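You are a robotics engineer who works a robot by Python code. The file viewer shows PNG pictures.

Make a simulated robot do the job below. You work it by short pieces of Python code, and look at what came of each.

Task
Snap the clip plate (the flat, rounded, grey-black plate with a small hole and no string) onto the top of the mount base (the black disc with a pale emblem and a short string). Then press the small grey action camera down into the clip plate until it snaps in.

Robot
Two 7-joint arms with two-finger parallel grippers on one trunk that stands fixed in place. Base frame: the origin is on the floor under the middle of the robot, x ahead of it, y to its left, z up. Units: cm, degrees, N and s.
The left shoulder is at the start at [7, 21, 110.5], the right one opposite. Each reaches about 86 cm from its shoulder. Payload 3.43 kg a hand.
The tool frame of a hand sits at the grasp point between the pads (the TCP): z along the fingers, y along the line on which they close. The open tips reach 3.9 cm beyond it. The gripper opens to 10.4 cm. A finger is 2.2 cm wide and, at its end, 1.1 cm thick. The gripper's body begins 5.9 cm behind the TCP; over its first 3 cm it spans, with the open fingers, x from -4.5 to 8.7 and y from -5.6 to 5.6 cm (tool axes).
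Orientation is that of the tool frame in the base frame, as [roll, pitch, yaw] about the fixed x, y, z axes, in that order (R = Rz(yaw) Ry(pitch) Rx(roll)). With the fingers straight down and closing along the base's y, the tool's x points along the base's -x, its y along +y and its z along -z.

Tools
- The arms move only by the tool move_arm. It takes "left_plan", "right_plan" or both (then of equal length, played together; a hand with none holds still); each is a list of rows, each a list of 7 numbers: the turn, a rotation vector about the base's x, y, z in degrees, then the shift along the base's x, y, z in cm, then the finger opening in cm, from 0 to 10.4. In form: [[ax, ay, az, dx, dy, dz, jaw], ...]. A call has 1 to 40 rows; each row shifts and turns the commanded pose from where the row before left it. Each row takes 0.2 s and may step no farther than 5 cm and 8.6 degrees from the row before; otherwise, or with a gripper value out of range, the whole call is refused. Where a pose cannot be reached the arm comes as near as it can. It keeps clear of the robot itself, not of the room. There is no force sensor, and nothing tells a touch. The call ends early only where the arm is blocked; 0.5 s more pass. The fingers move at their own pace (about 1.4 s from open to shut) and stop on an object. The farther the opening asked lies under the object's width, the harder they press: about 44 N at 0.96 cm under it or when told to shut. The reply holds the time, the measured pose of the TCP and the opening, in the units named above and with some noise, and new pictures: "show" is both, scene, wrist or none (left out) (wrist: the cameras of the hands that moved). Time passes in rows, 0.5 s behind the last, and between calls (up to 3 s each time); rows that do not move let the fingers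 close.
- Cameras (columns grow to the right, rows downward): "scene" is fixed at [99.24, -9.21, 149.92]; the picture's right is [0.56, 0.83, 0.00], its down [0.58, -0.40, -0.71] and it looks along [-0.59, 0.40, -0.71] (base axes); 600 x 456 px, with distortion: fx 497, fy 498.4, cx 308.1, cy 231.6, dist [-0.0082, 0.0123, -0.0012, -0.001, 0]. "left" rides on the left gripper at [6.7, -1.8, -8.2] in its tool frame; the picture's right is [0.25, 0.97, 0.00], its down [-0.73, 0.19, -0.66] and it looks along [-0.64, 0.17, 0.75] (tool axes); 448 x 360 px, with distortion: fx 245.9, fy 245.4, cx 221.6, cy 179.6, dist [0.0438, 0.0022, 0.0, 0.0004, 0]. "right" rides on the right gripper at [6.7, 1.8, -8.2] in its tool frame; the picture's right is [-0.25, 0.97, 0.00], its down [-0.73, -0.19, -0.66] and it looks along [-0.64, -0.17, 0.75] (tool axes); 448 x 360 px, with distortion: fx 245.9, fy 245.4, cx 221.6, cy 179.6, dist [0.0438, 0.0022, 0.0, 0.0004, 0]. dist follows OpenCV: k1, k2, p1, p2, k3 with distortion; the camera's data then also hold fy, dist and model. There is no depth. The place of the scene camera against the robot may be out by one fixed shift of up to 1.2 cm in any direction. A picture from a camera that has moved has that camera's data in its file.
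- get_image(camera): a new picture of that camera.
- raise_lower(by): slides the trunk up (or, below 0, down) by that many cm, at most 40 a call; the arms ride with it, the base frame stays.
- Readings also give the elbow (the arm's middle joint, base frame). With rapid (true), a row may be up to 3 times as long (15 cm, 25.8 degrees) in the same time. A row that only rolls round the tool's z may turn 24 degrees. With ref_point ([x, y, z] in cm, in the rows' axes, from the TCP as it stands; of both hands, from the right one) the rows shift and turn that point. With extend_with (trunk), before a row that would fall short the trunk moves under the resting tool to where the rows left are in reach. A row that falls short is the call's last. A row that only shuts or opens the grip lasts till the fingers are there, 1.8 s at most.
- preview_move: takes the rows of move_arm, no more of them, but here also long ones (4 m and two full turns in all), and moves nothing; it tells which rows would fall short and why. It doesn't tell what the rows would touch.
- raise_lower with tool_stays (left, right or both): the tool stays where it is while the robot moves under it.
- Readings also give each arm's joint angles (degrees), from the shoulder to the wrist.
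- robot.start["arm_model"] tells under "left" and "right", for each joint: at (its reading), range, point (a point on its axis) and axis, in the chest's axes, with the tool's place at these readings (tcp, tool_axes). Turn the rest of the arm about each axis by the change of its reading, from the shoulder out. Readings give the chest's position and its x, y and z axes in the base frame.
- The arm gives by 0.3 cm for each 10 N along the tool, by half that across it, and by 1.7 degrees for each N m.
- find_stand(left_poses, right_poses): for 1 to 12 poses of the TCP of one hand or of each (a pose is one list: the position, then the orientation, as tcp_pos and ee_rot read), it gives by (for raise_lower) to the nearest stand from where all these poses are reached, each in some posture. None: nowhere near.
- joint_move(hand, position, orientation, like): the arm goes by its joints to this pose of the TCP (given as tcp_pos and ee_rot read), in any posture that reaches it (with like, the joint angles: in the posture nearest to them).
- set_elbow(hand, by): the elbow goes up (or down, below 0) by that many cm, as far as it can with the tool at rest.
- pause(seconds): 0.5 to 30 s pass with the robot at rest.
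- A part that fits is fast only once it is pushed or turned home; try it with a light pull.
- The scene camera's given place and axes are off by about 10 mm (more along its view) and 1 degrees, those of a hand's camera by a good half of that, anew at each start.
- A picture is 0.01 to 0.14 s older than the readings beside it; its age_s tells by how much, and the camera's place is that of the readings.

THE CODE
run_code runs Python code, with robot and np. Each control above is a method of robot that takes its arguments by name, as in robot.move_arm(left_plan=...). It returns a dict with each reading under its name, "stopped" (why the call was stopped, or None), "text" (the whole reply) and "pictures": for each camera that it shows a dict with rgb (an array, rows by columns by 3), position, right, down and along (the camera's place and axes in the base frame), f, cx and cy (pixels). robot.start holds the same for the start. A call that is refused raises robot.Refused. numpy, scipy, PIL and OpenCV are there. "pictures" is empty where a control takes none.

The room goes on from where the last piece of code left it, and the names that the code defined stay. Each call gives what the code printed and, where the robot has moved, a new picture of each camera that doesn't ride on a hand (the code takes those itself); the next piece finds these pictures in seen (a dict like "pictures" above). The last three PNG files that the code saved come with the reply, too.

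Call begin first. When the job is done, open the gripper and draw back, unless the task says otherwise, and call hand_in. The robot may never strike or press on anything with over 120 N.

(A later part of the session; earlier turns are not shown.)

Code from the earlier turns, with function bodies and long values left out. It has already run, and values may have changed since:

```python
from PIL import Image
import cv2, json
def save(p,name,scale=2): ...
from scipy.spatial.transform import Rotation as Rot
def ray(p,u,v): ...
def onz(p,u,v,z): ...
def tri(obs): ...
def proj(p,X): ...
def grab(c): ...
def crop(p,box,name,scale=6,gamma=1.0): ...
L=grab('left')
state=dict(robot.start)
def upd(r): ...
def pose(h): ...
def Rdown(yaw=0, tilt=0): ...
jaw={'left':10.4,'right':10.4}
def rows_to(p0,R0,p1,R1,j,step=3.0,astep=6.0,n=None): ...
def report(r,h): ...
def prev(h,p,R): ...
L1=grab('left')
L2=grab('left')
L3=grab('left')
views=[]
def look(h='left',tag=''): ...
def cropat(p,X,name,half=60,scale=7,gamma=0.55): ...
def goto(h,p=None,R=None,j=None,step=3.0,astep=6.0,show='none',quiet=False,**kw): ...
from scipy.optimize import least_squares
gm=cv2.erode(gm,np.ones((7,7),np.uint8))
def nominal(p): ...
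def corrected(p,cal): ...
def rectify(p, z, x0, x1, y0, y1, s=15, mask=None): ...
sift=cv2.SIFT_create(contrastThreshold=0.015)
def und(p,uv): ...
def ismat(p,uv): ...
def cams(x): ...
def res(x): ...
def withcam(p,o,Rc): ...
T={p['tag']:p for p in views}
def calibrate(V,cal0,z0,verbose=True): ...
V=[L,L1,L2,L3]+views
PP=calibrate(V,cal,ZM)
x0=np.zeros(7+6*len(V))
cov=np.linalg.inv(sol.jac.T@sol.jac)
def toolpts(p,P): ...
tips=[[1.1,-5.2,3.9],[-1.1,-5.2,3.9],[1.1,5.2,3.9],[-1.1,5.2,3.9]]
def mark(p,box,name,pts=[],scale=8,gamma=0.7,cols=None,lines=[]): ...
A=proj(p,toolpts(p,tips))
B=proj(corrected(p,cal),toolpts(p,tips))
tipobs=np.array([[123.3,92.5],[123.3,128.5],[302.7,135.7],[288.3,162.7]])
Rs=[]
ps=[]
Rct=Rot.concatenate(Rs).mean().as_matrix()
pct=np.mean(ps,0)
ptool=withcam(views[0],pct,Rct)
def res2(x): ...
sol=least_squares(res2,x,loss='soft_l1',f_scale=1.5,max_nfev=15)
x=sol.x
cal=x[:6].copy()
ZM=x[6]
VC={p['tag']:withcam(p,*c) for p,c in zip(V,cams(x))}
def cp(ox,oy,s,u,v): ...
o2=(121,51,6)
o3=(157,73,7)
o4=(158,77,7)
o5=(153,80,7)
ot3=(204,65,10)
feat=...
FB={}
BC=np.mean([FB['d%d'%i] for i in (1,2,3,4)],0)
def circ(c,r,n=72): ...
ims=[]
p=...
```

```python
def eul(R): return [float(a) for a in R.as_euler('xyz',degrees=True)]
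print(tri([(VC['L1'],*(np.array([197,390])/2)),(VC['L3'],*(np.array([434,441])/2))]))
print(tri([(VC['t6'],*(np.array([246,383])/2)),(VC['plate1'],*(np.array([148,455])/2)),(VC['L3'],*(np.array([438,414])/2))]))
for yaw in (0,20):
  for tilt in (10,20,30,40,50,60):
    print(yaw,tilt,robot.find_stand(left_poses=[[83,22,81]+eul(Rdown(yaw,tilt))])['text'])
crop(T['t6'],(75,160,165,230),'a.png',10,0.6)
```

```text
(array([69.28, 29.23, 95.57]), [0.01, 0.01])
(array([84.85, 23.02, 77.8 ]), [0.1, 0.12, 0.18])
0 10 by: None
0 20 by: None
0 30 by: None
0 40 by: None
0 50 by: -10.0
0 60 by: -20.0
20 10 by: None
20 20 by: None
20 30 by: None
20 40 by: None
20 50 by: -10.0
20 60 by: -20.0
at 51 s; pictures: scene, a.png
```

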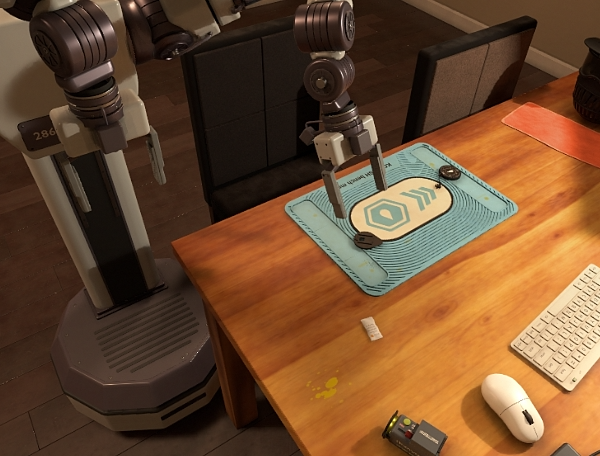

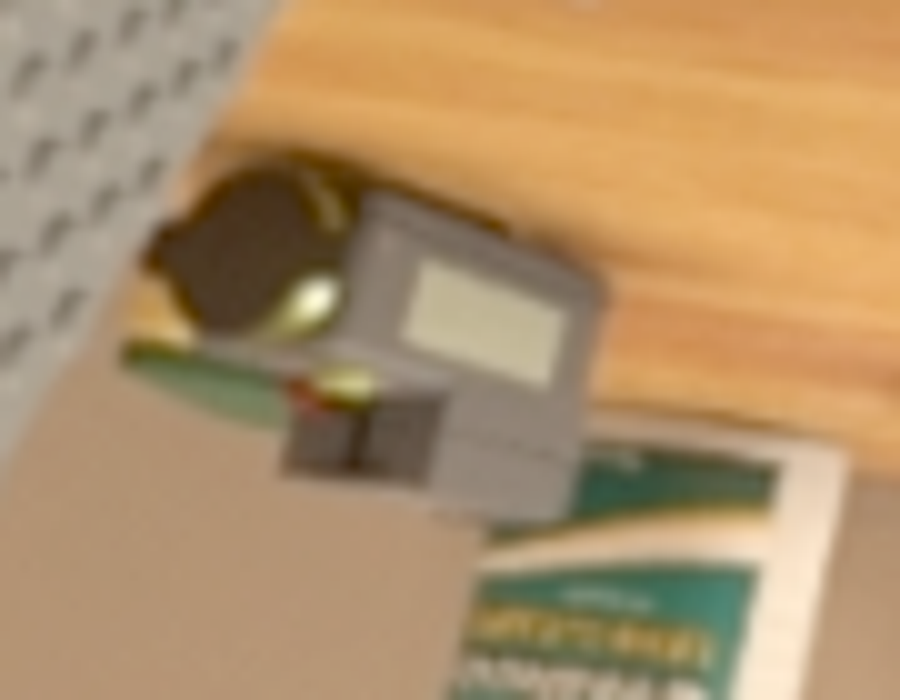

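```python
for t in ['t6','t7']:
    p=VC[t]
cropat(VC['t6'],[48.7,40.6,77],'a.png',55,9,0.45)
cropat(VC['t7'],[48.7,40.6,77],'b.png',55,9,0.55)
op2=None
u,v=proj(T['plate2'],[55.2,39.8,77])[0].astype(int); op2=(u-70,v-70,6)
op3=(152,68,7);op5=(142,88,7)
featp={'h1':[(362,417),(436,412),(373,434)],'h2':[(425,391),(365,398),(388,370)],'h3':[(453,454),(346,474),(475,386)],'h4':[(401,478),(413,491),(458,447)]}
# order: pick the matching corners by trying all rolls
H2=[(362,417),(425,391),(453,454),(401,478)];H3=[(365,398),(436,412),(413,491),(346,474)];H5=[(373,434),(388,370),(475,386),(458,447)]
for k in range(4):
    print(tri([(VC['plate2'],*cp(*op2,*H2[k])),(VC['plate3'],*cp(*op3,*H3[k])),(VC['plate5'],*cp(*op5,*H5[k]))]))
ims=[rectify(VC[t],77.0,51,61,36,46,45)[0] for t in ['plate2','plate3','plate5','plate1']]
ims=[((i/255.)**0.5*255).astype(np.uint8) for i in ims]
Image.fromarray(np.concatenate([np.concatenate(ims[:2],1),np.concatenate(ims[2:],1)],0)).save('c.png')
```

```text
a.png origin 166 27 scale 9
b.png origin 230 36 scale 9
(array([55.3 , 39.34, 76.72]), [0.06, 0.02, 0.05])
(array([54.74, 40.  , 76.61]), [0.07, 0.04, 0.04])
(array([55.52, 40.69, 76.56]), [0.04, 0.03, 0.04])
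(array([56.07, 40.07, 76.64]), [0.04, 0.02, 0.02])
at 51 s; pictures: a.png, b.png, c.png
```

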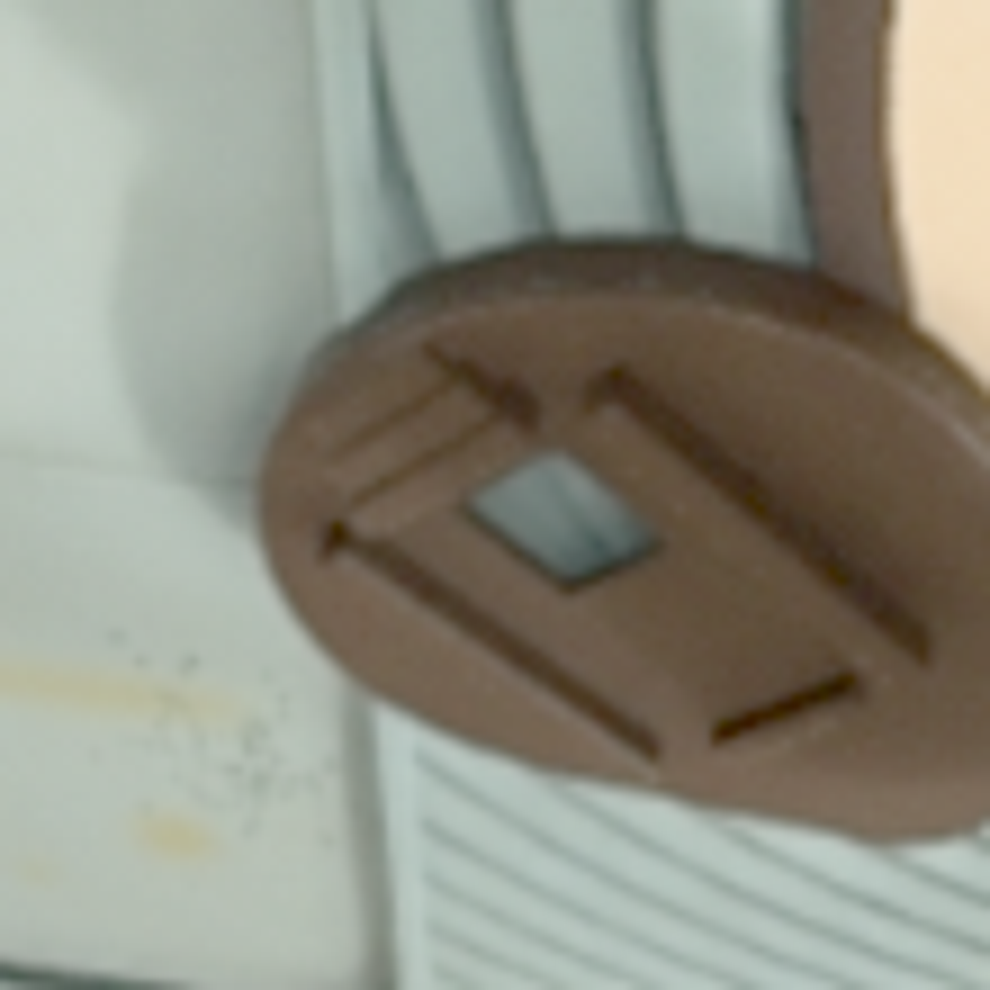

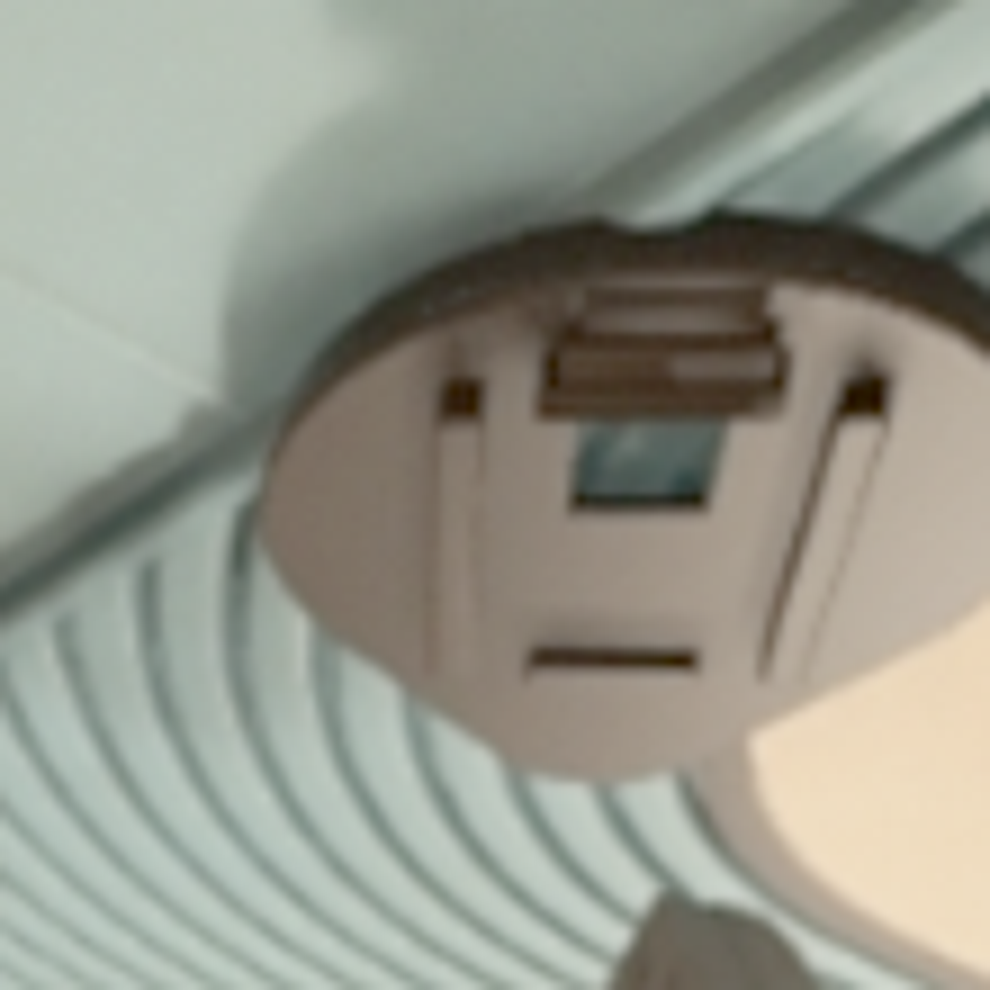

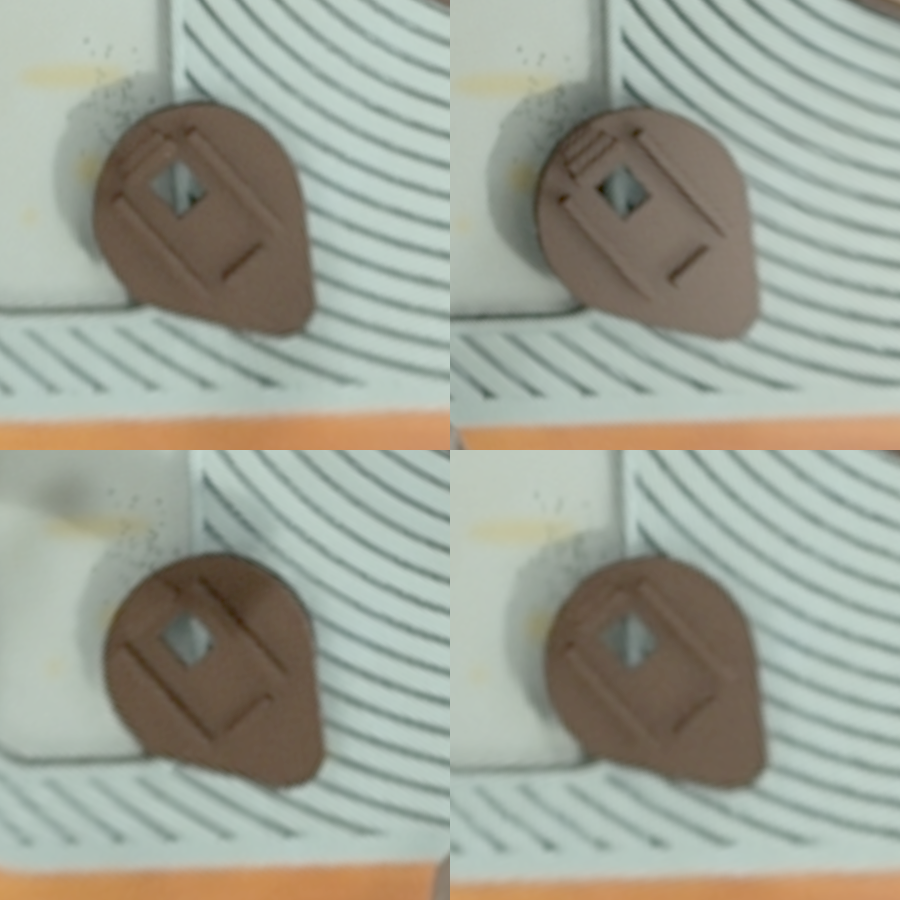

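```python
r=goto('left',[52,34,100],Rdown(0,25))
r=upd(robot.raise_lower(by=-12,tool_stays='both'));print(r['text'])
prev('left',[72,21,92],Rdown(0,35))
prev('left',[75,21,88],Rdown(0,40))
```

```text
left pos [51.94, 34.02, 100.04] rot [179.9, 24.6, -180.0] gap 10.39 stopped None t 52.0
time: 54.5
left_tcp_pos: [52.0, 34.04, 100.0]
left_ee_rot: [-180.0, 24.8, -179.9]
left_finger_gap: 10.39
left_joint angles: [-25.5, 133.7, 46.8, 104.1, -71.6, 22.2, 141.4]
left_elbow: [19.97, 45.15, 121.6]
right_tcp_pos: [37.87, 0.64, 104.63]
right_ee_rot: [-179.9, -0.2, 180.0]
right_finger_gap: 10.39
right_joint angles: [155.6, 5.1, -111.5, 99.3, -61.9, 61.9, -172.5]
right_elbow: [22.51, -21.52, 130.76]
trunk travel left (down, up): [-48.0, 46.0]
chest position: [0.24, 0.1, 98.59]
chest axes: [[1.0, 0.0, -0.0032], [0.0, 1.0, -0.0016], [0.0032, 0.0016, 1.0]]
left hand would fall short: row 5, 6 (row 5: joint 1, 2 at its end (1 is at the shoulder); short by 1.5 cm and 0.0 degrees; another posture of the arm reaches the last pose; with extend_with the robot looks for a place from which the rows are in reach)
left hand would fall short: row 6, 7 (row 6: joint 1, 2 at its end (1 is at the shoulder); short by 2.2 cm and 1.0 degrees; another posture of the arm reaches the last pose; with extend_with the robot looks for a place from which the rows are in reach)
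at 54 s; pictures: scene
```

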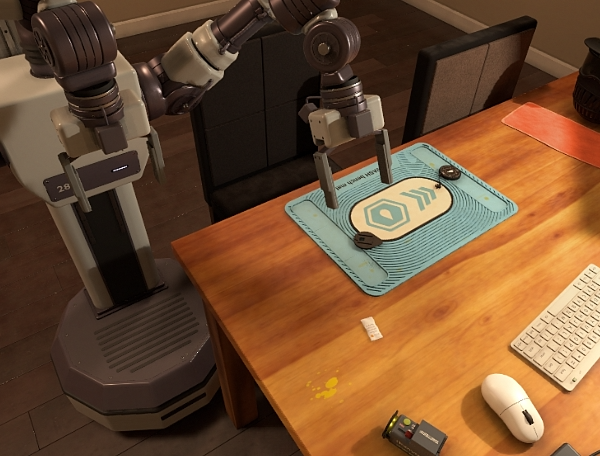

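```python
AM=robot.start['arm_model']
def fk(h,q,chest=None,allp=False):
    m=AM[h]; 
    if chest is None: chest=np.array(state['chest position'],float)
    Cax=np.array(state['chest axes'],float).T
    Rr=np.eye(3);t=np.zeros(3);pts=[]
    for i in range(7):
        a=np.array(m['axis'][i]);a=a/np.linalg.norm(a);pt=np.array(m['point'][i])
        pts.append(Rr@pt+t)
        Ri=Rot.from_rotvec(a*(q[i]-m['at'][i]),degrees=True).as_matrix()
        t=t+Rr@(pt-Ri@pt);Rr=Rr@Ri
    tcp=Rr@np.array(m['tcp'])+t; Rt=Rr@np.array(m['tool_axes']).T
    P=chest+Cax@tcp; Rw=Rot.from_matrix(Cax@Rt)
    if allp: return P,Rw,chest+np.array(pts)@Cax.T
    return P,Rw
P,Rw,pts=fk('left',state['left_joint angles'],allp=True);print(P,eul(Rw));print(pts)
def ik(h,p,R,q0,chest=None,wreg=0.003,margin=3):
    rg=np.array(AM[h]['range']);q0=np.clip(np.array(q0,float),rg[:,0]+margin+.1,rg[:,1]-margin-.1)
    def f(q):
        P,Rw=fk(h,q,chest);return np.r_[P-p,(Rw*R.inv()).as_rotvec(degrees=True)*0.3,(q-q0)*wreg]
    s=least_squares(f,q0,bounds=(rg[:,0]+margin,rg[:,1]-margin),max_nfev=60)
    return s.x,np.linalg.norm(s.fun[:6])
FL=Rot.from_euler('z',180,degrees=True)
def Rflip(yaw,tilt): return Rdown(yaw,tilt)*FL
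seed=[90,20,-30,60,0,20,0]
for cz in (110.5,98.6,90):
  ch=np.array([0.24,0.1,cz])
  print('chest',cz)
  for nm,p,R in [('cam40',[83,22,81],Rflip(22,40)),('cam45',[83,22,81],Rflip(22,45)),('cam50',[83,22,81],Rflip(22,50)),('cam60',[83,22,81],Rflip(22,60)),('plate',[49,41,80],Rdown(40,0)),('plateF',[49,41,80],Rflip(40,0)),('base',[42,72.7,81],Rdown(-104,0)),('base50',[42,72.7,82],Rflip(76,50))]:
    best=min((ik('left',np.array(p),R,s,ch) for s in ([90,20,-30,60,0,20,0],[100,30,-90,60,-40,20,-100],[90,30,60,60,40,20,100],[100,30,-90,60,-40,20,100])),key=lambda z:round(z[1],1))
    print(nm,best[0].round(),round(best[1],2),fk('left',best[0],ch,True)[2][3])
```

```text
[ 51.62  33.81 100.28] [179.92093510814192, 24.957750924664683, -179.83115161599721]
[[  6.93  13.8   98.62]
 [  6.93  20.87  98.62]
 [ 10.1   28.58 105.25]
 [ 20.06  45.02 121.3 ]
 [ 38.22  31.95 123.79]
 [ 43.2   33.76 118.37]
 [ 45.52  33.77 113.38]]
chest 110.5
cam40 [  73.   -0.  -30.   11.   -6.  -48. -135.] 0.14 [ 41.72  19.26 102.95]
cam45 [ 76.   3. -62.  12. -27. -38. -96.] 0.03 [ 41.86  19.9  103.47]
cam50 [ 79.   5. -92.  20. -35. -28. -64.] 0.01 [ 41.92  20.73 103.71]
cam60 [  79.   10. -103.   36.  -27.  -38.  -55.] 0.0 [ 41.56  24.39 102.87]
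plate [  93.   58. -101.   89.  -81.    2.  161.] 0.01 [ 28.34  49.37 110.92]
plateF [  93.   58. -101.   89.  -81.    2.  -19.] 0.0 [ 28.34  49.36 110.93]
base [100.  54. 144.  32.  48.  52.  61.] 0.63 [ 26.74  50.48 111.6 ]
base50 [ 57.  81. -70.  83. -61. -51. -22.] 0.0 [ 14.3   55.57 107.05]
chest 98.6
cam40 [  87.    3.  -46.   12.  -38.  -51. -104.] 0.03 [42.57 20.73 99.06]
cam45 [ 91.   4. -78.  16. -50. -32. -73.] 0.02 [42.56 20.41 99.59]
cam50 [ 92.   9. -96.  31. -51. -27. -53.] 0.01 [42.48 23.17 99.83]
cam60 [ 91.  15. -99.  47. -43. -40. -49.] 0.0 [42.05 26.97 98.63]
plate [ 123.   54. -126.   92.  -81.   18.  164.] 0.01 [ 27.2   48.09 109.52]
plateF [ 123.   54. -126.   92.  -81.   18.  -16.] 0.0 [ 27.2   48.09 109.52]
base [-53. 130. -27.  46.  -8.  67.  14.] 0.01 [ 25.94  48.91 109.7 ]
base50 [ 113.   82. -109.   86.  -81.  -46.  -17.] 0.03 [ 14.24  55.7  100.64]
chest 90
cam40 [  94.    3.  -34.   11.  -34.  -61. -115.] 0.03 [42.25 20.75 94.82]
cam45 [ 96.   4. -57.  12. -50. -46. -90.] 0.02 [42.16 20.58 95.42]
cam50 [100.   5. -94.  24. -58. -24. -57.] 0.01 [42.06 21.21 96.07]
cam60 [ 99.  14. -97.  46. -52. -37. -47.] 0.0 [41.76 26.4  95.17]
plate [ 138.   47. -139.   89.  -81.   31.  161.] 0.0 [ 25.84  45.26 107.86]
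plateF [ 138.   47. -139.   89.  -81.   31.  -19.] 0.0 [ 25.84  45.26 107.86]
base [-46. 133. -34.  40.  -3.  78.  17.] 0.01 [ 25.37  47.89 104.19]
base50 [-19. 126.  -6.  90. -60. -16.  -1.] 0.01 [ 16.31  49.9  108.45]
at 54 s; pictures: none, as the robot has not moved
```

```python
def lookc(h='left',tag=''):
    p=look(h,tag); q=corrected(p,cal) if h=='left' else p; VC[tag]=q; return q
def topview(p,z,c,half=5,s=45,g=0.5):
    im=rectify(p,z,c[0]-half,c[0]+half,c[1]-half,c[1]+half,s)[0]
    return ((im/255.)**g*255).astype(np.uint8)
def tile(ims,name,n=2):
    while len(ims)%n: ims=ims+[np.zeros_like(ims[0])]
    Image.fromarray(np.concatenate([np.concatenate(ims[i:i+n],1) for i in range(0,len(ims),n)],0)).save(name)
r=goto('left',[49,41,90],Rdown(-50,0))
r=goto('left',[49,42,84],Rdown(-50,0))
a=lookc(tag='p1')
r=goto('left',[49,41,84],Rdown(-10,0))
b=lookc(tag='p2')
r=goto('left',[49,41,84],Rdown(38,0))
c=lookc(tag='p3');print(state['left_joint angles'])
tile([topview(q,76.65,[49,41]) for q in (a,b,c)],'a.png')
save(c,'b.png')
```

```text
left pos [49.04, 41.04, 90.05] rot [-179.8, -0.2, 130.0] gap 10.39 stopped None t 56.9
left pos [48.89, 42.0, 84.07] rot [-180.0, 0.2, 129.9] gap 10.39 stopped None t 57.9
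left pos [49.04, 41.0, 83.85] rot [-179.8, 0.0, 170.3] gap 10.39 stopped None t 59.7
left pos [49.11, 41.04, 84.05] rot [179.8, 0.1, -142.0] gap 10.39 stopped None t 61.7
[-43.4, 132.4, 37.2, 94.1, -73.2, 27.9, 164.6]
at 62 s; pictures: scene, a.png, b.png
```

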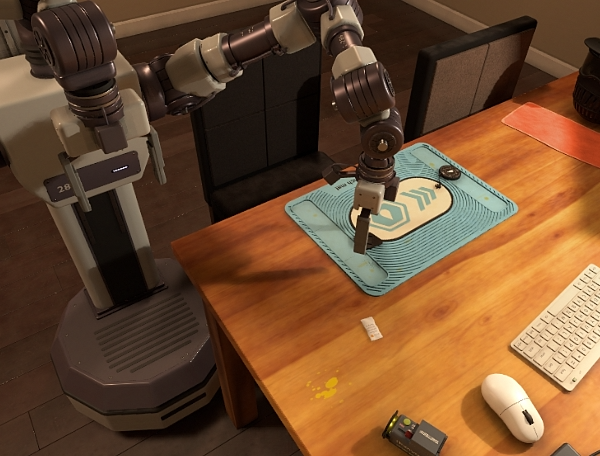

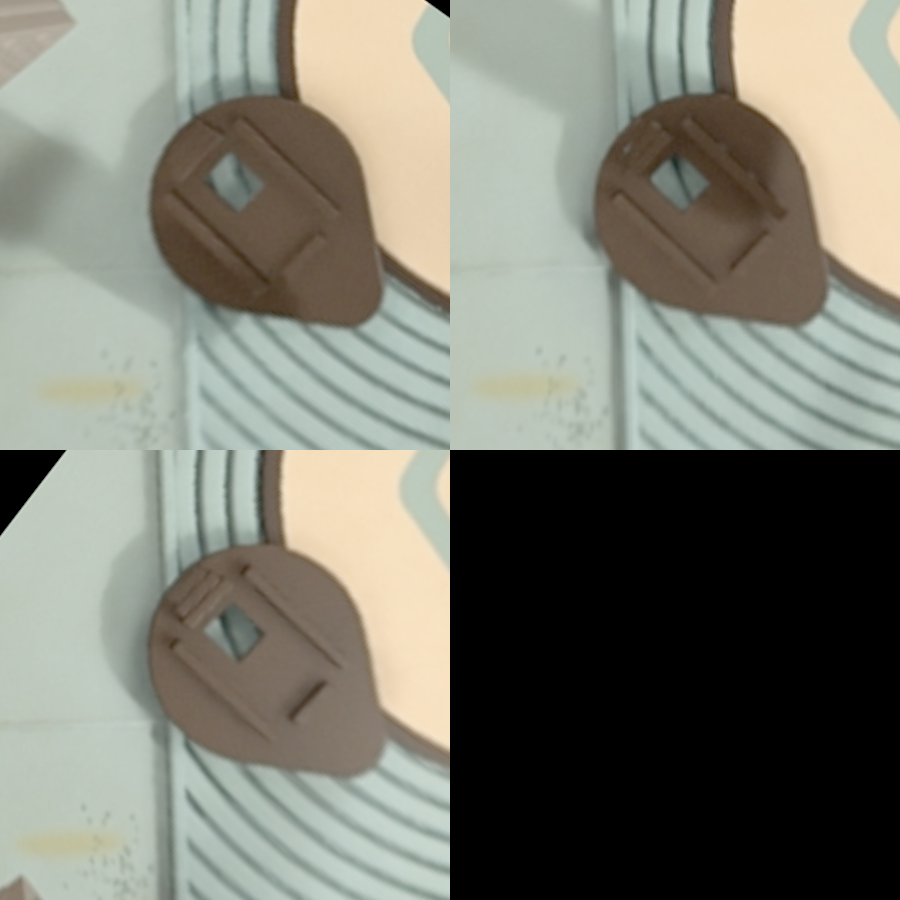

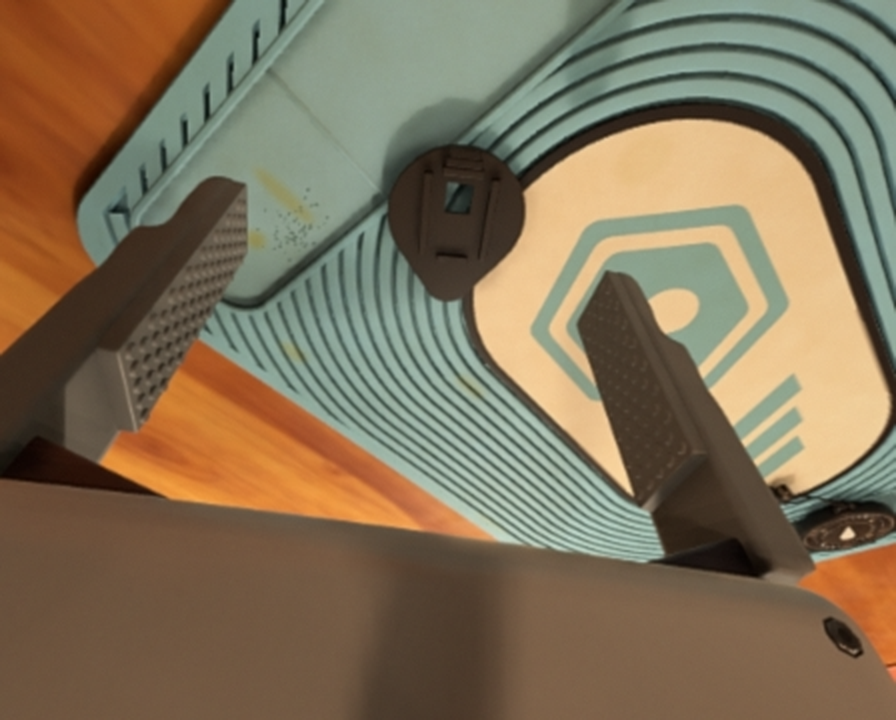

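```python
def planeview(p,c,ea,eb,half=4,s=60,g=0.5,grid=True,mx=None):
    # image right = ea, image up = eb
    n=int(2*half*s); t=(np.arange(n)+.5)/s-half
    A,B=np.meshgrid(t,-t); P=np.array(c)+A[...,None]*np.array(ea)+B[...,None]*np.array(eb)
    uv=proj(p,P.reshape(-1,3)).reshape(n,n,2).astype(np.float32)
    im=cv2.remap(p['rgb'],uv[...,0],uv[...,1],cv2.INTER_CUBIC)
    im=(np.clip(im/(mx or 255.),0,1)**g*255).astype(np.uint8)
    if grid:
        for k in range(-int(half),int(half)+1):
            for m in range(-int(half),int(half)+1):
                cv2.drawMarker(im,(int((k+half)*s),int((m+half)*s)),(255,0,0) if (k,m)!=(0,0) else (0,255,0),cv2.MARKER_CROSS,7,1)
    return im
def axes(deg):
    a=np.radians(deg);return np.array([np.cos(a),np.sin(a),0]),np.array([-np.sin(a),np.cos(a),0])
PC=np.array([48.49,41.69,76.65]);PA=45
tile([planeview(VC[t],PC,*axes(PA),half=4,s=60,mx=150,g=0.7) for t in ('p1','p2','p3','t7')],'a.png')
```

```text
at 62 s; pictures: a.png
```

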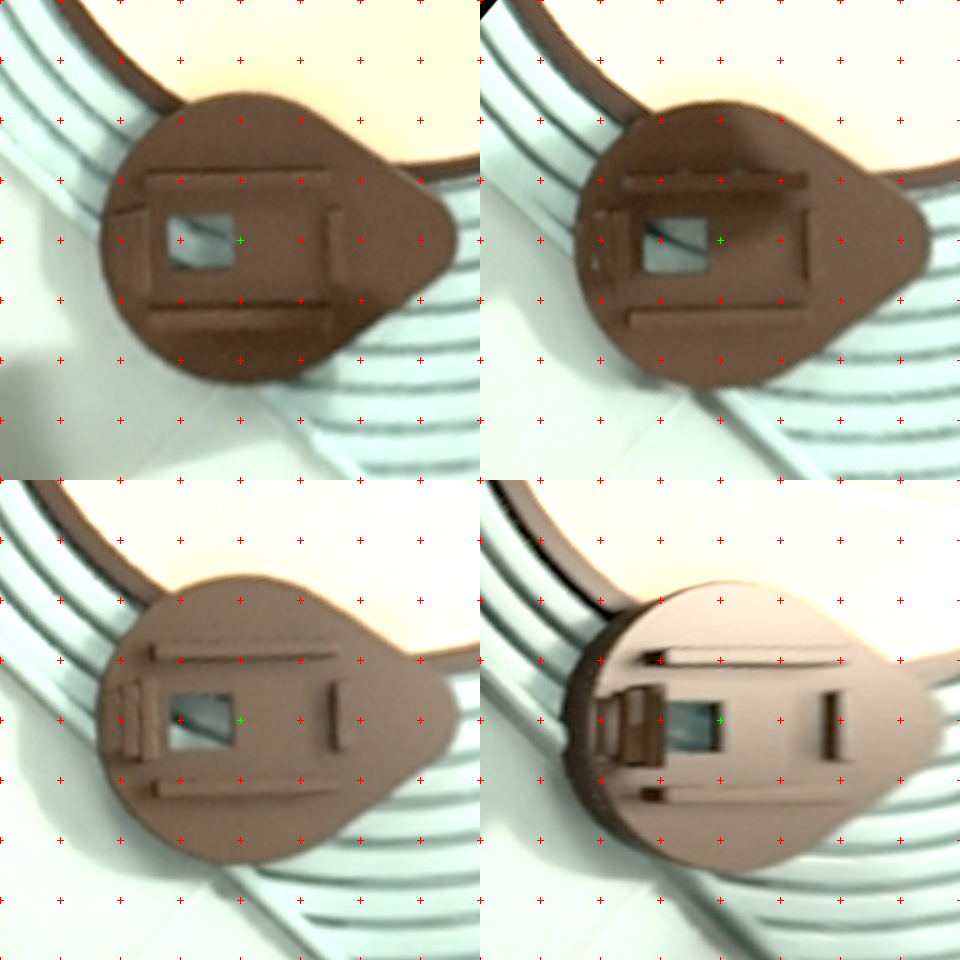

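```python
def avgpose(h='left',n=5):
    ps=[];Rs=[]
    for i in range(n):
        r=upd(robot.pause(seconds=0.5)); p,R=pose(h);ps.append(p);Rs.append(R)
    p=np.mean(ps,0);R=Rot.concatenate(Rs).mean()
    state[h+'_tcp_pos']=list(p);state[h+'_ee_rot']=eul(R)
    return p,R,np.std(ps,0)
r=goto('left',[48.51,41.69,82],Rdown(42,0),j=6.5)
p,R,s=avgpose(n=8);print(p,eul(R),s)
ps=np.array([grab('left')['position'] for i in range(6)]);print(ps.std(0),ps.mean(0),p+R.apply(pct))
a=lookc(tag='p4');save(a,'a.png')
tile([planeview(a,PC,*axes(PA),half=4,s=60,mx=150,g=0.7)],'b.png',1)
print(state['left_joint angles'])
```

```text
left pos [48.62, 41.57, 82.05] rot [179.8, -0.1, -138.3] gap 6.47 stopped None t 62.5
[48.63 41.6  82.03] [179.8, -0.19999999999998755, -138.30000000000004] [0. 0. 0.]
[0. 0. 0.] [44.82 36.   90.07] [44.82 35.89 90.2 ]
[-45.0, 130.4, 36.9, 95.3, -71.9, 25.6, 168.4]
at 67 s; pictures: scene, a.png, b.png
```

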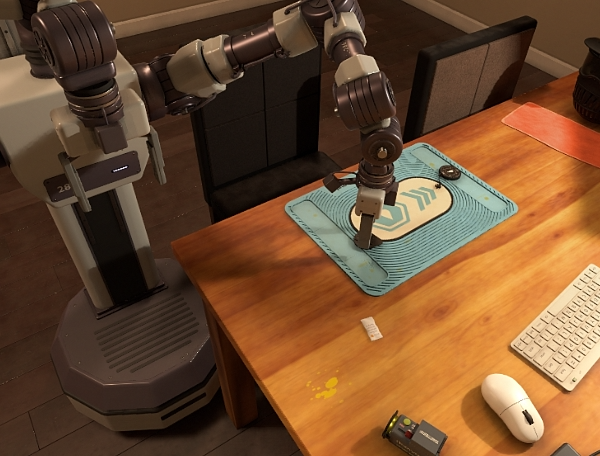

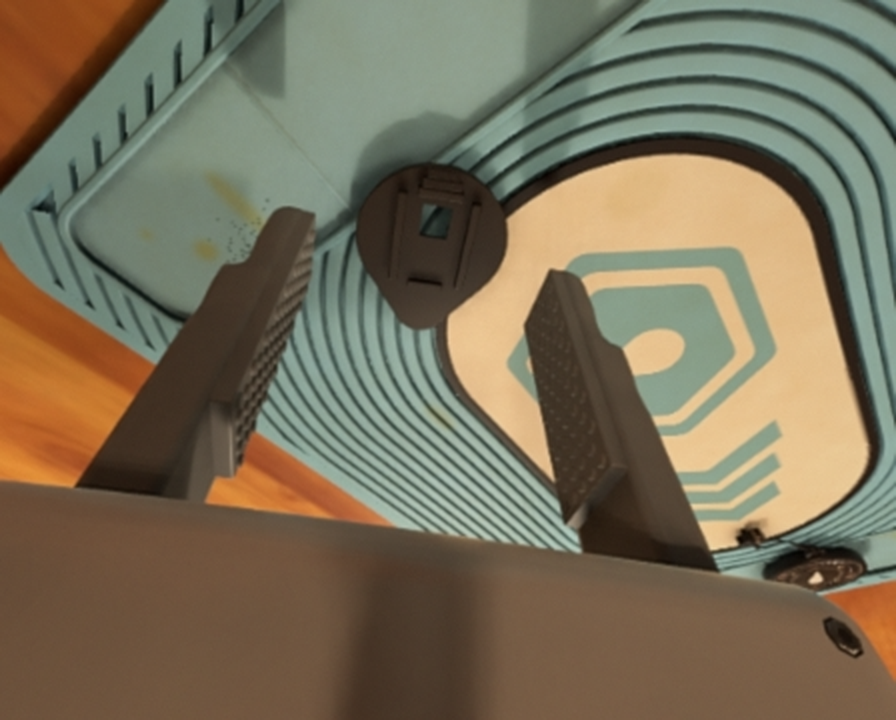

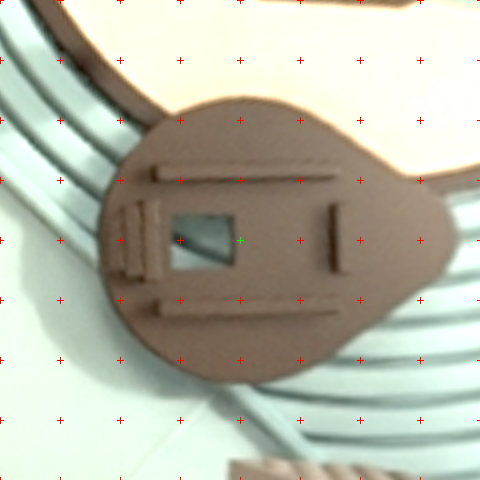

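```python
def toolpose(p):
    o,Rc=nominal(p); R=Rot.from_matrix(Rc@Rct.T); return o-R.apply(pct),R
def sync():
    p=grab('left'); t,R=toolpose(p); state['left_tcp_pos']=list(t);state['left_ee_rot']=eul(R); return t,R
def lookc(h='left',tag=''):
    p=look(h,tag)
    if h=='left':
        p['tcp'],p['R']=toolpose(p); q=corrected(p,cal)
        state['left_tcp_pos']=list(p['tcp']);state['left_ee_rot']=eul(p['R'])
    else: q=p
    VC[tag]=q; return q
def fine(p,R,j=None,step=1.0,astep=4):
    sync(); r=goto('left',p,R,j,step=step,astep=astep,quiet=True); t,Rr=sync()
    print('at',t,np.round(eul(Rr),1),'want',np.array(p),'gap',r['left_finger_gap'],'stopped',r['stopped'],'t',r['time']); return r
def grip(j,h='left'):
    jaw[h]=j; r=upd(robot.move_arm(**{h+'_plan':[[0,0,0,0,0,0,j]]},show='none')); print('gap',r[h+'_finger_gap'],r['stopped']); return r
print(sync())
r=fine([48.5,41.69,80.8],Rdown(42,0),j=5.8)
a=lookc(tag='p5')
r=fine([48.5,41.69,80.15],Rdown(42,0),step=0.4)
b=lookc(tag='p6')
tile([mark(q,(130,70,310,210),None,scale=4) for q in (a,b)],'a.png')
tile([planeview(q,PC,*axes(PA),half=4,s=60,mx=150,g=0.7) for q in (a,b)],'b.png',2)
```

```text
(array([48.63, 41.71, 81.91]), Rotation.from_matrix(array([[-0.75, -0.67, -0.  ],
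                            [-0.67,  0.75,  0.  ],
                            [ 0.  ,  0.  , -1.  ]])))
at [48.32 41.61 80.88] [-179.7   -0.1 -137.8] want [48.5  41.69 80.8 ] gap 5.81 stopped None t 67.3
at [48.65 41.72 80.12] [ 179.6    0.2 -137.8] want [48.5  41.69 80.15] gap 5.81 stopped None t 67.9
at 68 s; pictures: scene, a.png, b.png
```

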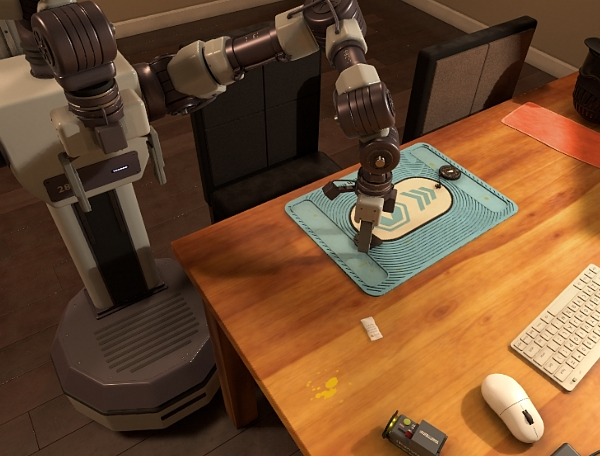

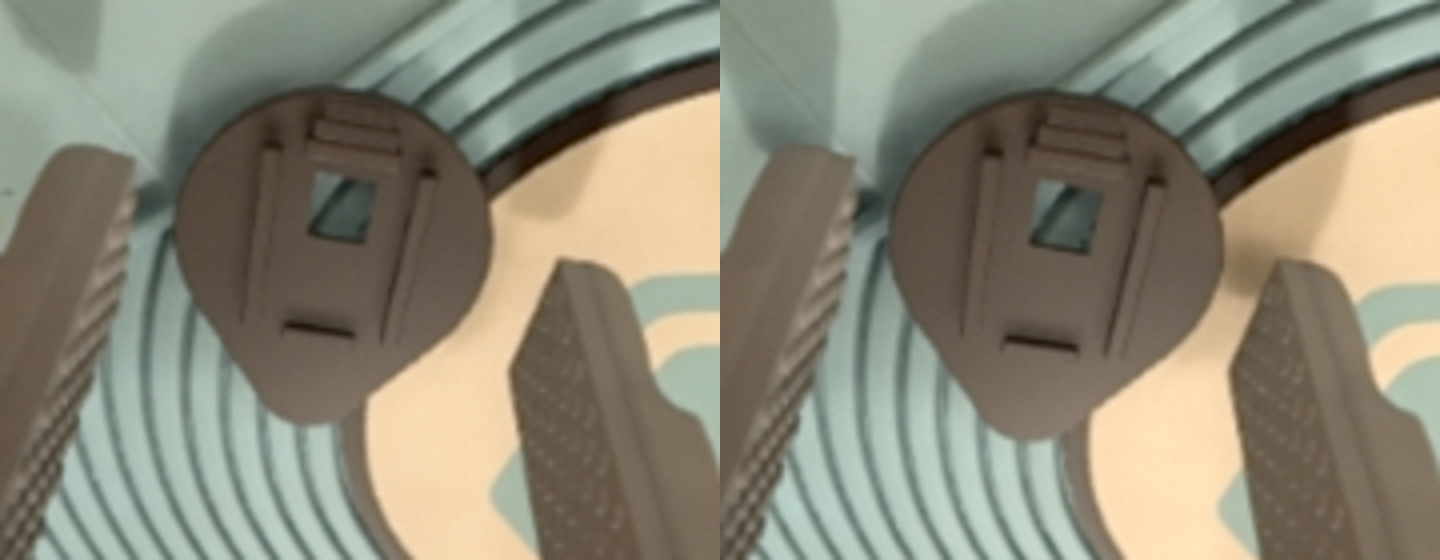

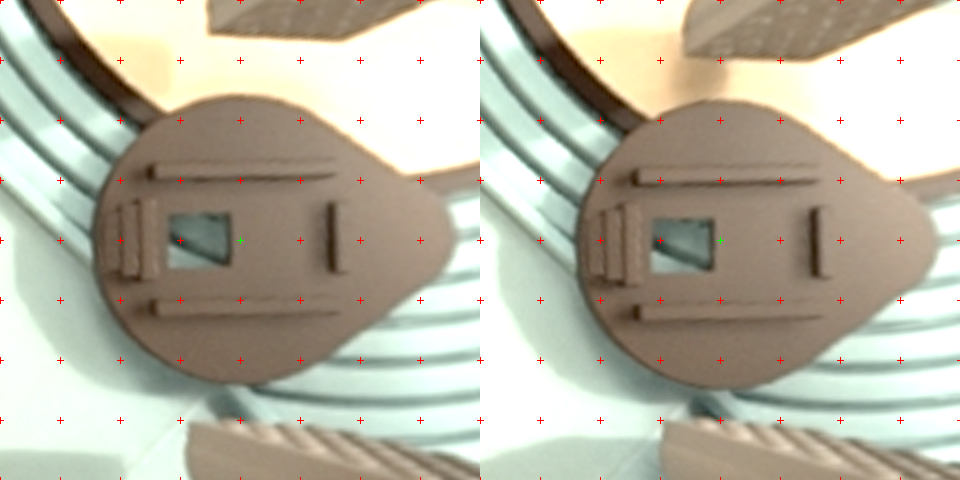

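```python
ptc=corrected(ptool,cal)
def tipz(uv,x,y):
    o,d=ray(ptc,*uv); t=(x-o[0])/d[0]; a=o+d*t; t=(y-o[1])/d[1]; return a,o+d*t
for uv,x_,y_ in [((163.4,108.9),1.1,-2.9),((269.6,134.6),1.1,2.9),((257.1,162.6),-1.1,2.9)]:print(tipz(uv,x_,y_))
r=fine([48.5,41.69,86],Rdown(42,0),step=2)
r=fine([45,51,86],Rdown(20,0),step=3)
GI={}
for j in (10.4,8,5.8,4.6,3.4,2,0):
    r=grip(j); GI[j]=(lookc(tag='g%g'%j),r['left_finger_gap'])
ims=[]
for j in (8,5.8,4.6,3.4,2,0):
    q,g=GI[j]; tp=[[1.1,-g/2,3.9],[1.1,g/2,3.9],[-1.1,g/2,3.9]]
    ims.append(mark(q,(130,90,300,200),None,[proj(ptc,tp)],scale=4))
tile(ims,'a.png')
```

```text
(array([ 1.1 , -2.96,  3.15]), array([ 1.33, -2.9 ,  2.7 ]))
(array([1.1 , 2.97, 3.05]), array([1.2 , 2.9 , 2.85]))
(array([-1.1 ,  3.05,  3.28]), array([-0.8 ,  2.9 ,  2.85]))
at [48.38 41.72 86.12] [ 179.9   -0.4 -138.2] want [48.5  41.69 86.  ] gap 5.81 stopped None t 69.1
at [44.93 50.96 85.96] [-179.5    0.1 -159.9] want [45 51 86] gap 5.81 stopped None t 70.8
gap 10.4 None
gap 8.0 None
gap 5.81 None
gap 4.61 None
gap 3.4 None
gap 1.99 None
gap 0.0 None
at 76 s; pictures: scene, a.png
```

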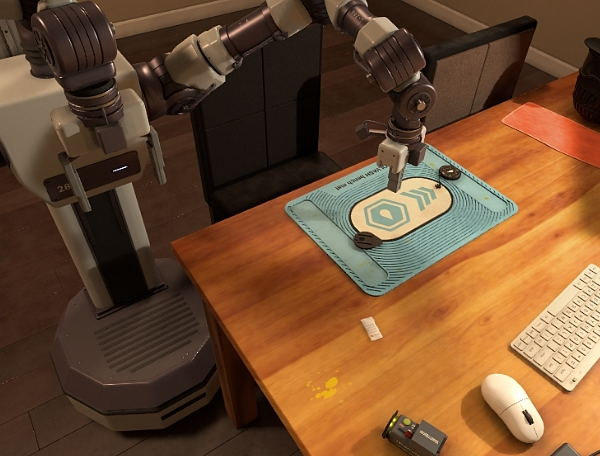

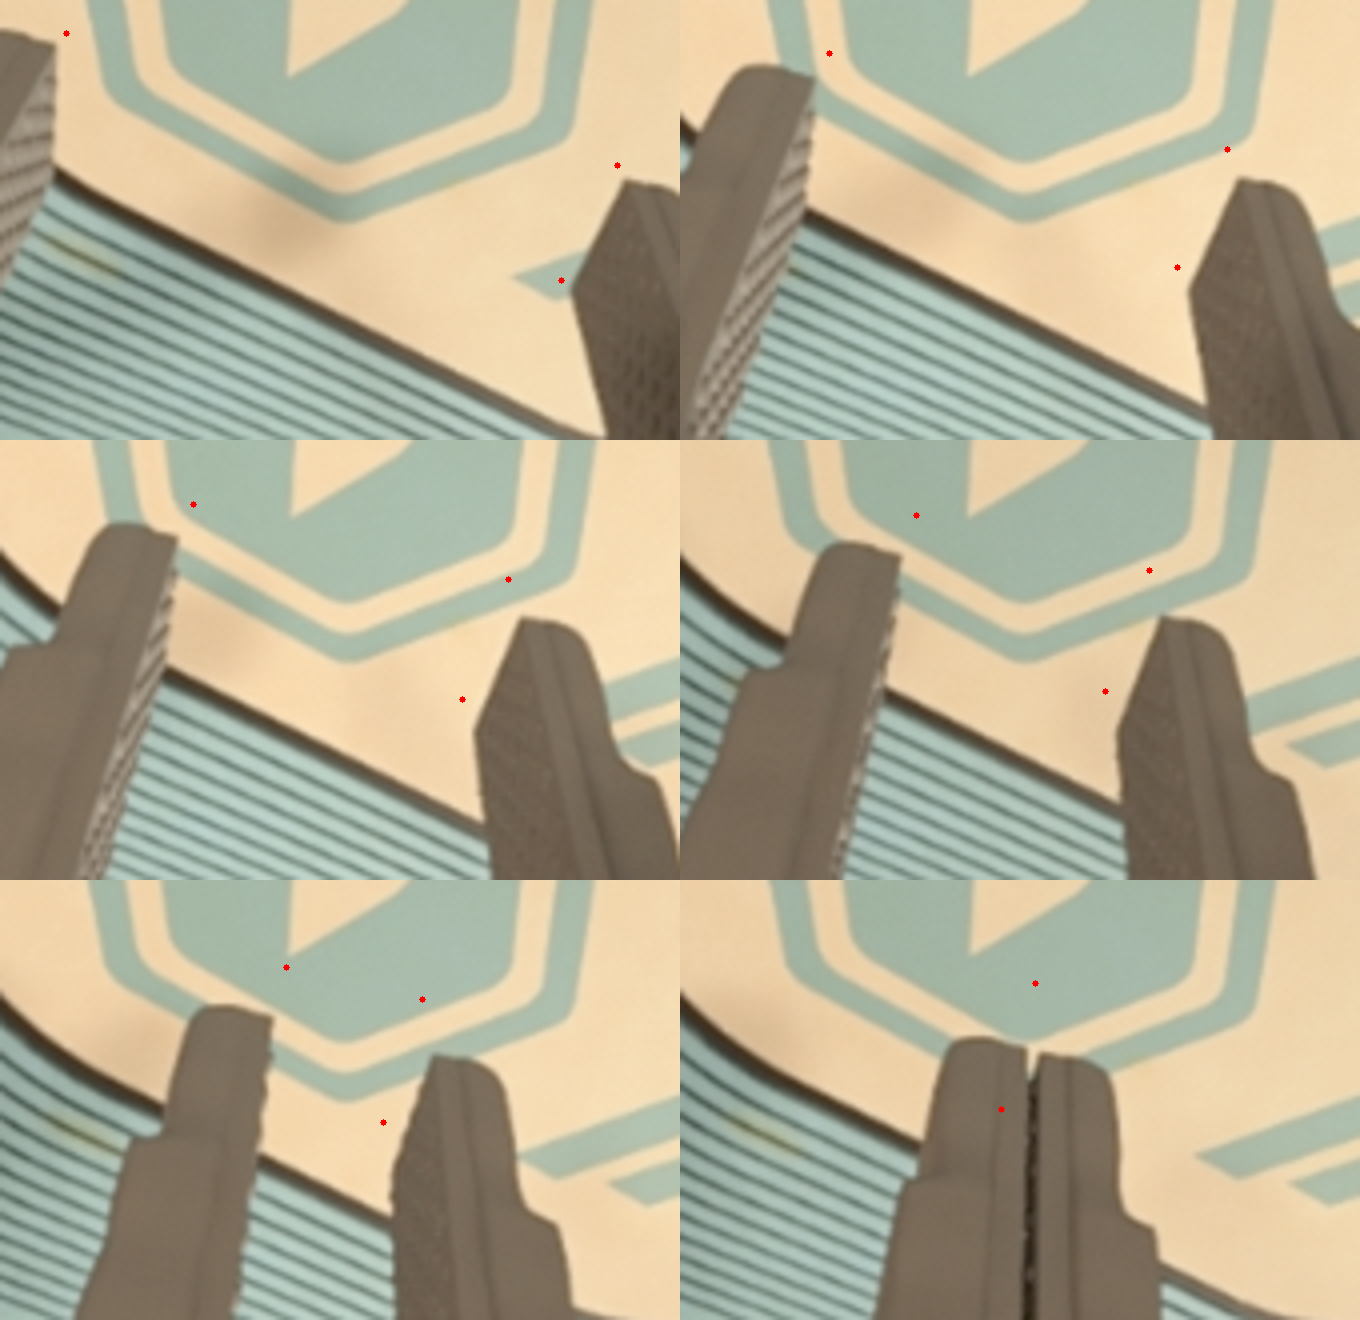

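```python
tips=[[1.1,-5.28,3.9],[-1.1,-5.28,3.9],[1.1,5.28,3.9],[-1.1,5.28,3.9]]
sol=least_squares(res2,x,loss='soft_l1',f_scale=1.5,max_nfev=8)
x=sol.x;print(x[:7],sol.fun[-8:]*0.7)
cal=x[:6].copy();ZM=x[6]
for p,c in zip(V,cams(x)): VC[p['tag']]=withcam(p,*c)
for p in views:
    if p['tag'] in('p1','p2','p3','p4','p5','p6'): VC[p['tag']]=corrected(p,cal)
ptc=corrected(ptool,cal)
obs={8:[(56,45),(626,179),(572,290)],5.8:[(816-680,77),(1240-680,178),(1189-680,291)],4.6:[(179,537-440),(522,617-440),(474,733-440)],
3.4:[(903-680,556-440),(1162-680,615-440),(1117-680,735-440)],2:[(274,1018-880),(433,1054-880),(392,1175-880)],0:[(1027-680,1048-880),(1040-680,1052-880)]}
for j,l in obs.items():
    print(j,[tipz(cp(130,90,4,*uv),xx,1)[0] for uv,xx in zip(l,[1.1,1.1,-1.1])])
FB={}
for k,l in feat.items():
    ob=[(VC[t],*cp(*o,*uv)) for t,o,uv in zip(['base2','base3','base4','base5','t3'],[o2,o3,o4,o5,ot3],l) if uv]
    FB[k],e=tri(ob);print(k,FB[k],e)
BC=np.mean([FB['d%d'%i] for i in (1,2,3,4)],0);print(BC)
for k in range(4):
    print(tri([(VC['plate2'],*cp(*op2,*H2[k])),(VC['plate3'],*cp(*op3,*H3[k])),(VC['plate5'],*cp(*op5,*H5[k]))]))
```

```text
[ 0.46  0.09 -1.21 -0.26 -0.21  0.13 76.23] [-1.23 -0.51 -0.61 -0.76  0.54 -0.5  -0.54  0.51]
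8 [array([ 1.1 , -4.08,  3.5 ]), array([1.1 , 4.09, 3.51]), array([-1.1 ,  4.17,  3.66])]
5.8 [array([ 1.1 , -2.97,  3.15]), array([1.1 , 3.  , 3.09]), array([-1.1 ,  3.05,  3.27])]
4.6 [array([ 1.1 , -2.37,  2.88]), array([1.1 , 2.4 , 2.87]), array([-1.1 ,  2.45,  3.02])]
3.4 [array([ 1.1 , -1.76,  2.66]), array([1.1 , 1.8 , 2.67]), array([-1.1 ,  1.84,  2.77])]
2 [array([ 1.1 , -1.07,  2.39]), array([1.1 , 1.08, 2.4 ]), array([-1.1 ,  1.12,  2.54])]
0 [array([ 1.1 , -0.09,  2.06]), array([1.1 , 0.08, 2.03])]
tip [41.92 71.84 77.14] [0.06, 0.07, 0.01, 0.07, 0.09]
d1 [40.77 71.95 76.97] [0.04, 0.02, 0.03, 0.01, 0.03]
d2 [41.14 73.94 76.84] [0.03, 0.01, 0.03, 0.01, 0.05]
d3 [43.51 73.53 76.85] [0.01, 0.01, 0.02, 0.01]
d4 [43.16 71.54 77.  ] [0.02, 0.01, 0.02, 0.02, 0.04]
[42.15 72.74 76.91]
(array([55.27, 39.31, 76.78]), [0.06, 0.02, 0.05])
(array([54.71, 39.97, 76.67]), [0.07, 0.04, 0.04])
(array([55.5 , 40.67, 76.63]), [0.04, 0.03, 0.04])
(array([56.04, 40.05, 76.7 ]), [0.04, 0.02, 0.02])
at 76 s; pictures: none, as the robot has not moved
```

```python
def reach(g): return 2.05+0.183*g
PC=np.array([48.46,41.68,76.7])
r=grip(5.6)
r=goto('left',[48.46,41.68,83],Rdown(42,0))
r=fine([48.46,41.68,80.5],Rdown(42,0))
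a=lookc(tag='p7')
r=fine([48.46,41.68,79.6],Rdown(42,0),step=0.5)
b=lookc(tag='p8')
tile([mark(q,(130,70,310,210),None,scale=4) for q in (a,b)],'a.png')
tile([planeview(q,PC,*axes(PA),half=4,s=60,mx=150,g=0.7) for q in (a,b)],'b.png',2)
```

```text
gap 5.62 None
left pos [48.35, 41.58, 82.84] rot [-179.8, 0.1, -137.9] gap 5.57 stopped None t 78.5
at [48.53 41.72 80.52] [ 179.8   -0.2 -138. ] want [48.46 41.68 80.5 ] gap 5.57 stopped None t 79.5
at [48.42 41.66 79.64] [ 179.8   -0.1 -138. ] want [48.46 41.68 79.6 ] gap 5.57 stopped None t 80.4
at 80 s; pictures: scene, a.png, b.png
```

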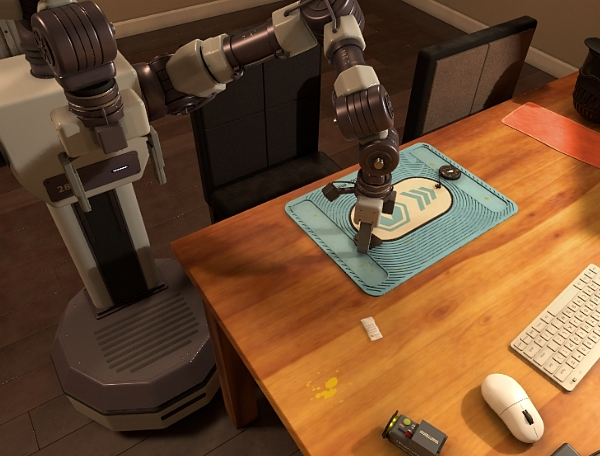

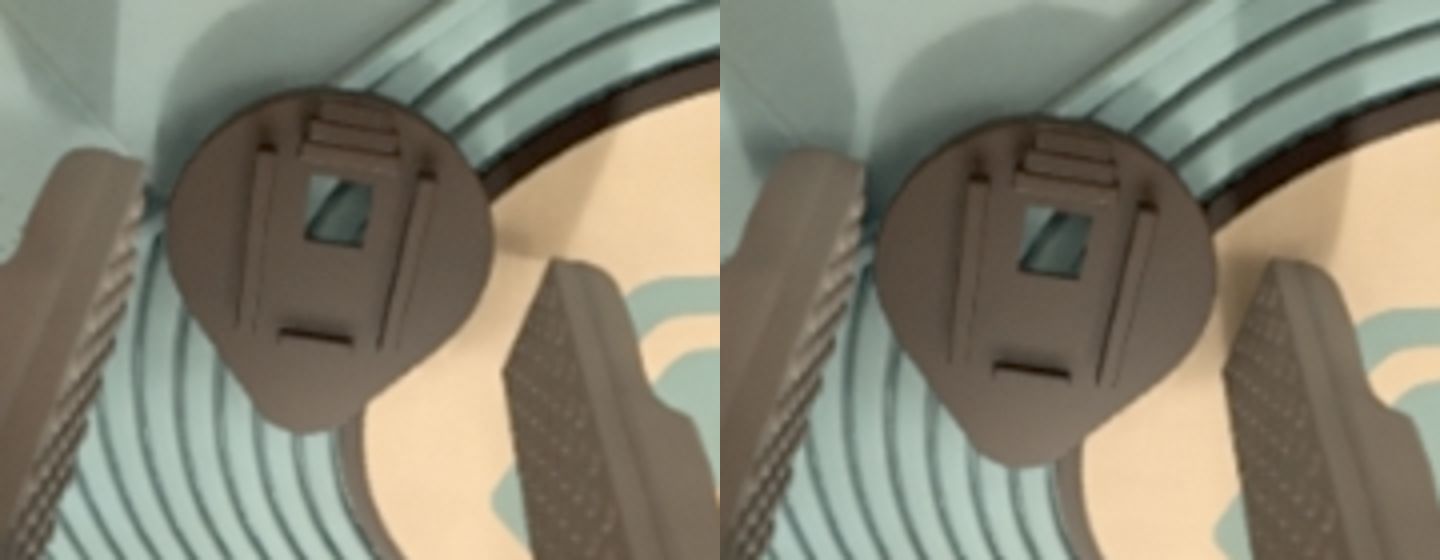

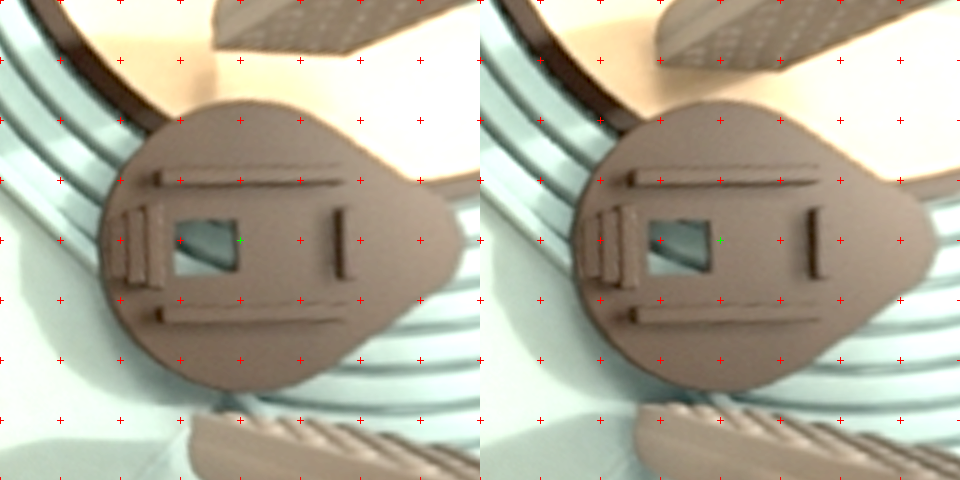

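```python
def rel(d=(0,0,0),rv=(0,0,0),j=None,n=1,h='left',ref=None,quiet=False):
    if j is not None: jaw[h]=j
    rows=[[float(a)/n for a in rv]+[float(a)/n for a in d]+[float(jaw[h])] for i in range(n)]
    kw={} if ref is None else {'ref_point':[float(a) for a in ref]}
    r=upd(robot.move_arm(**{h+'_plan':rows},show='none',**kw))
    if not quiet: report(r,h)
    if r['stopped'] or 'short' in r['text']: print(r['text'])
    return r
rel([0.03,-0.03,-0.35],j=5.2,n=2)
a=lookc(tag='p9');print(a['tcp'])
grip(4.0)
b=lookc(tag='p10');print(b['tcp'])
rel([0,0,3],n=4)
c=lookc(tag='p11');print(c['tcp'])
tile([mark(q,(130,70,310,210),None,scale=4) for q in (a,b,c)],'a.png')
```

```text
left pos [48.4, 41.72, 79.42] rot [-179.6, 0.1, -138.0] gap 5.14 stopped None t 81.1
[48.48 41.73 79.43]
gap 5.04 None
[48.3  41.72 79.39]
left pos [48.35, 41.69, 82.24] rot [-179.8, -0.1, -138.0] gap 5.04 stopped None t 83.2
[48.33 41.68 82.24]
at 83 s; pictures: scene, a.png
```

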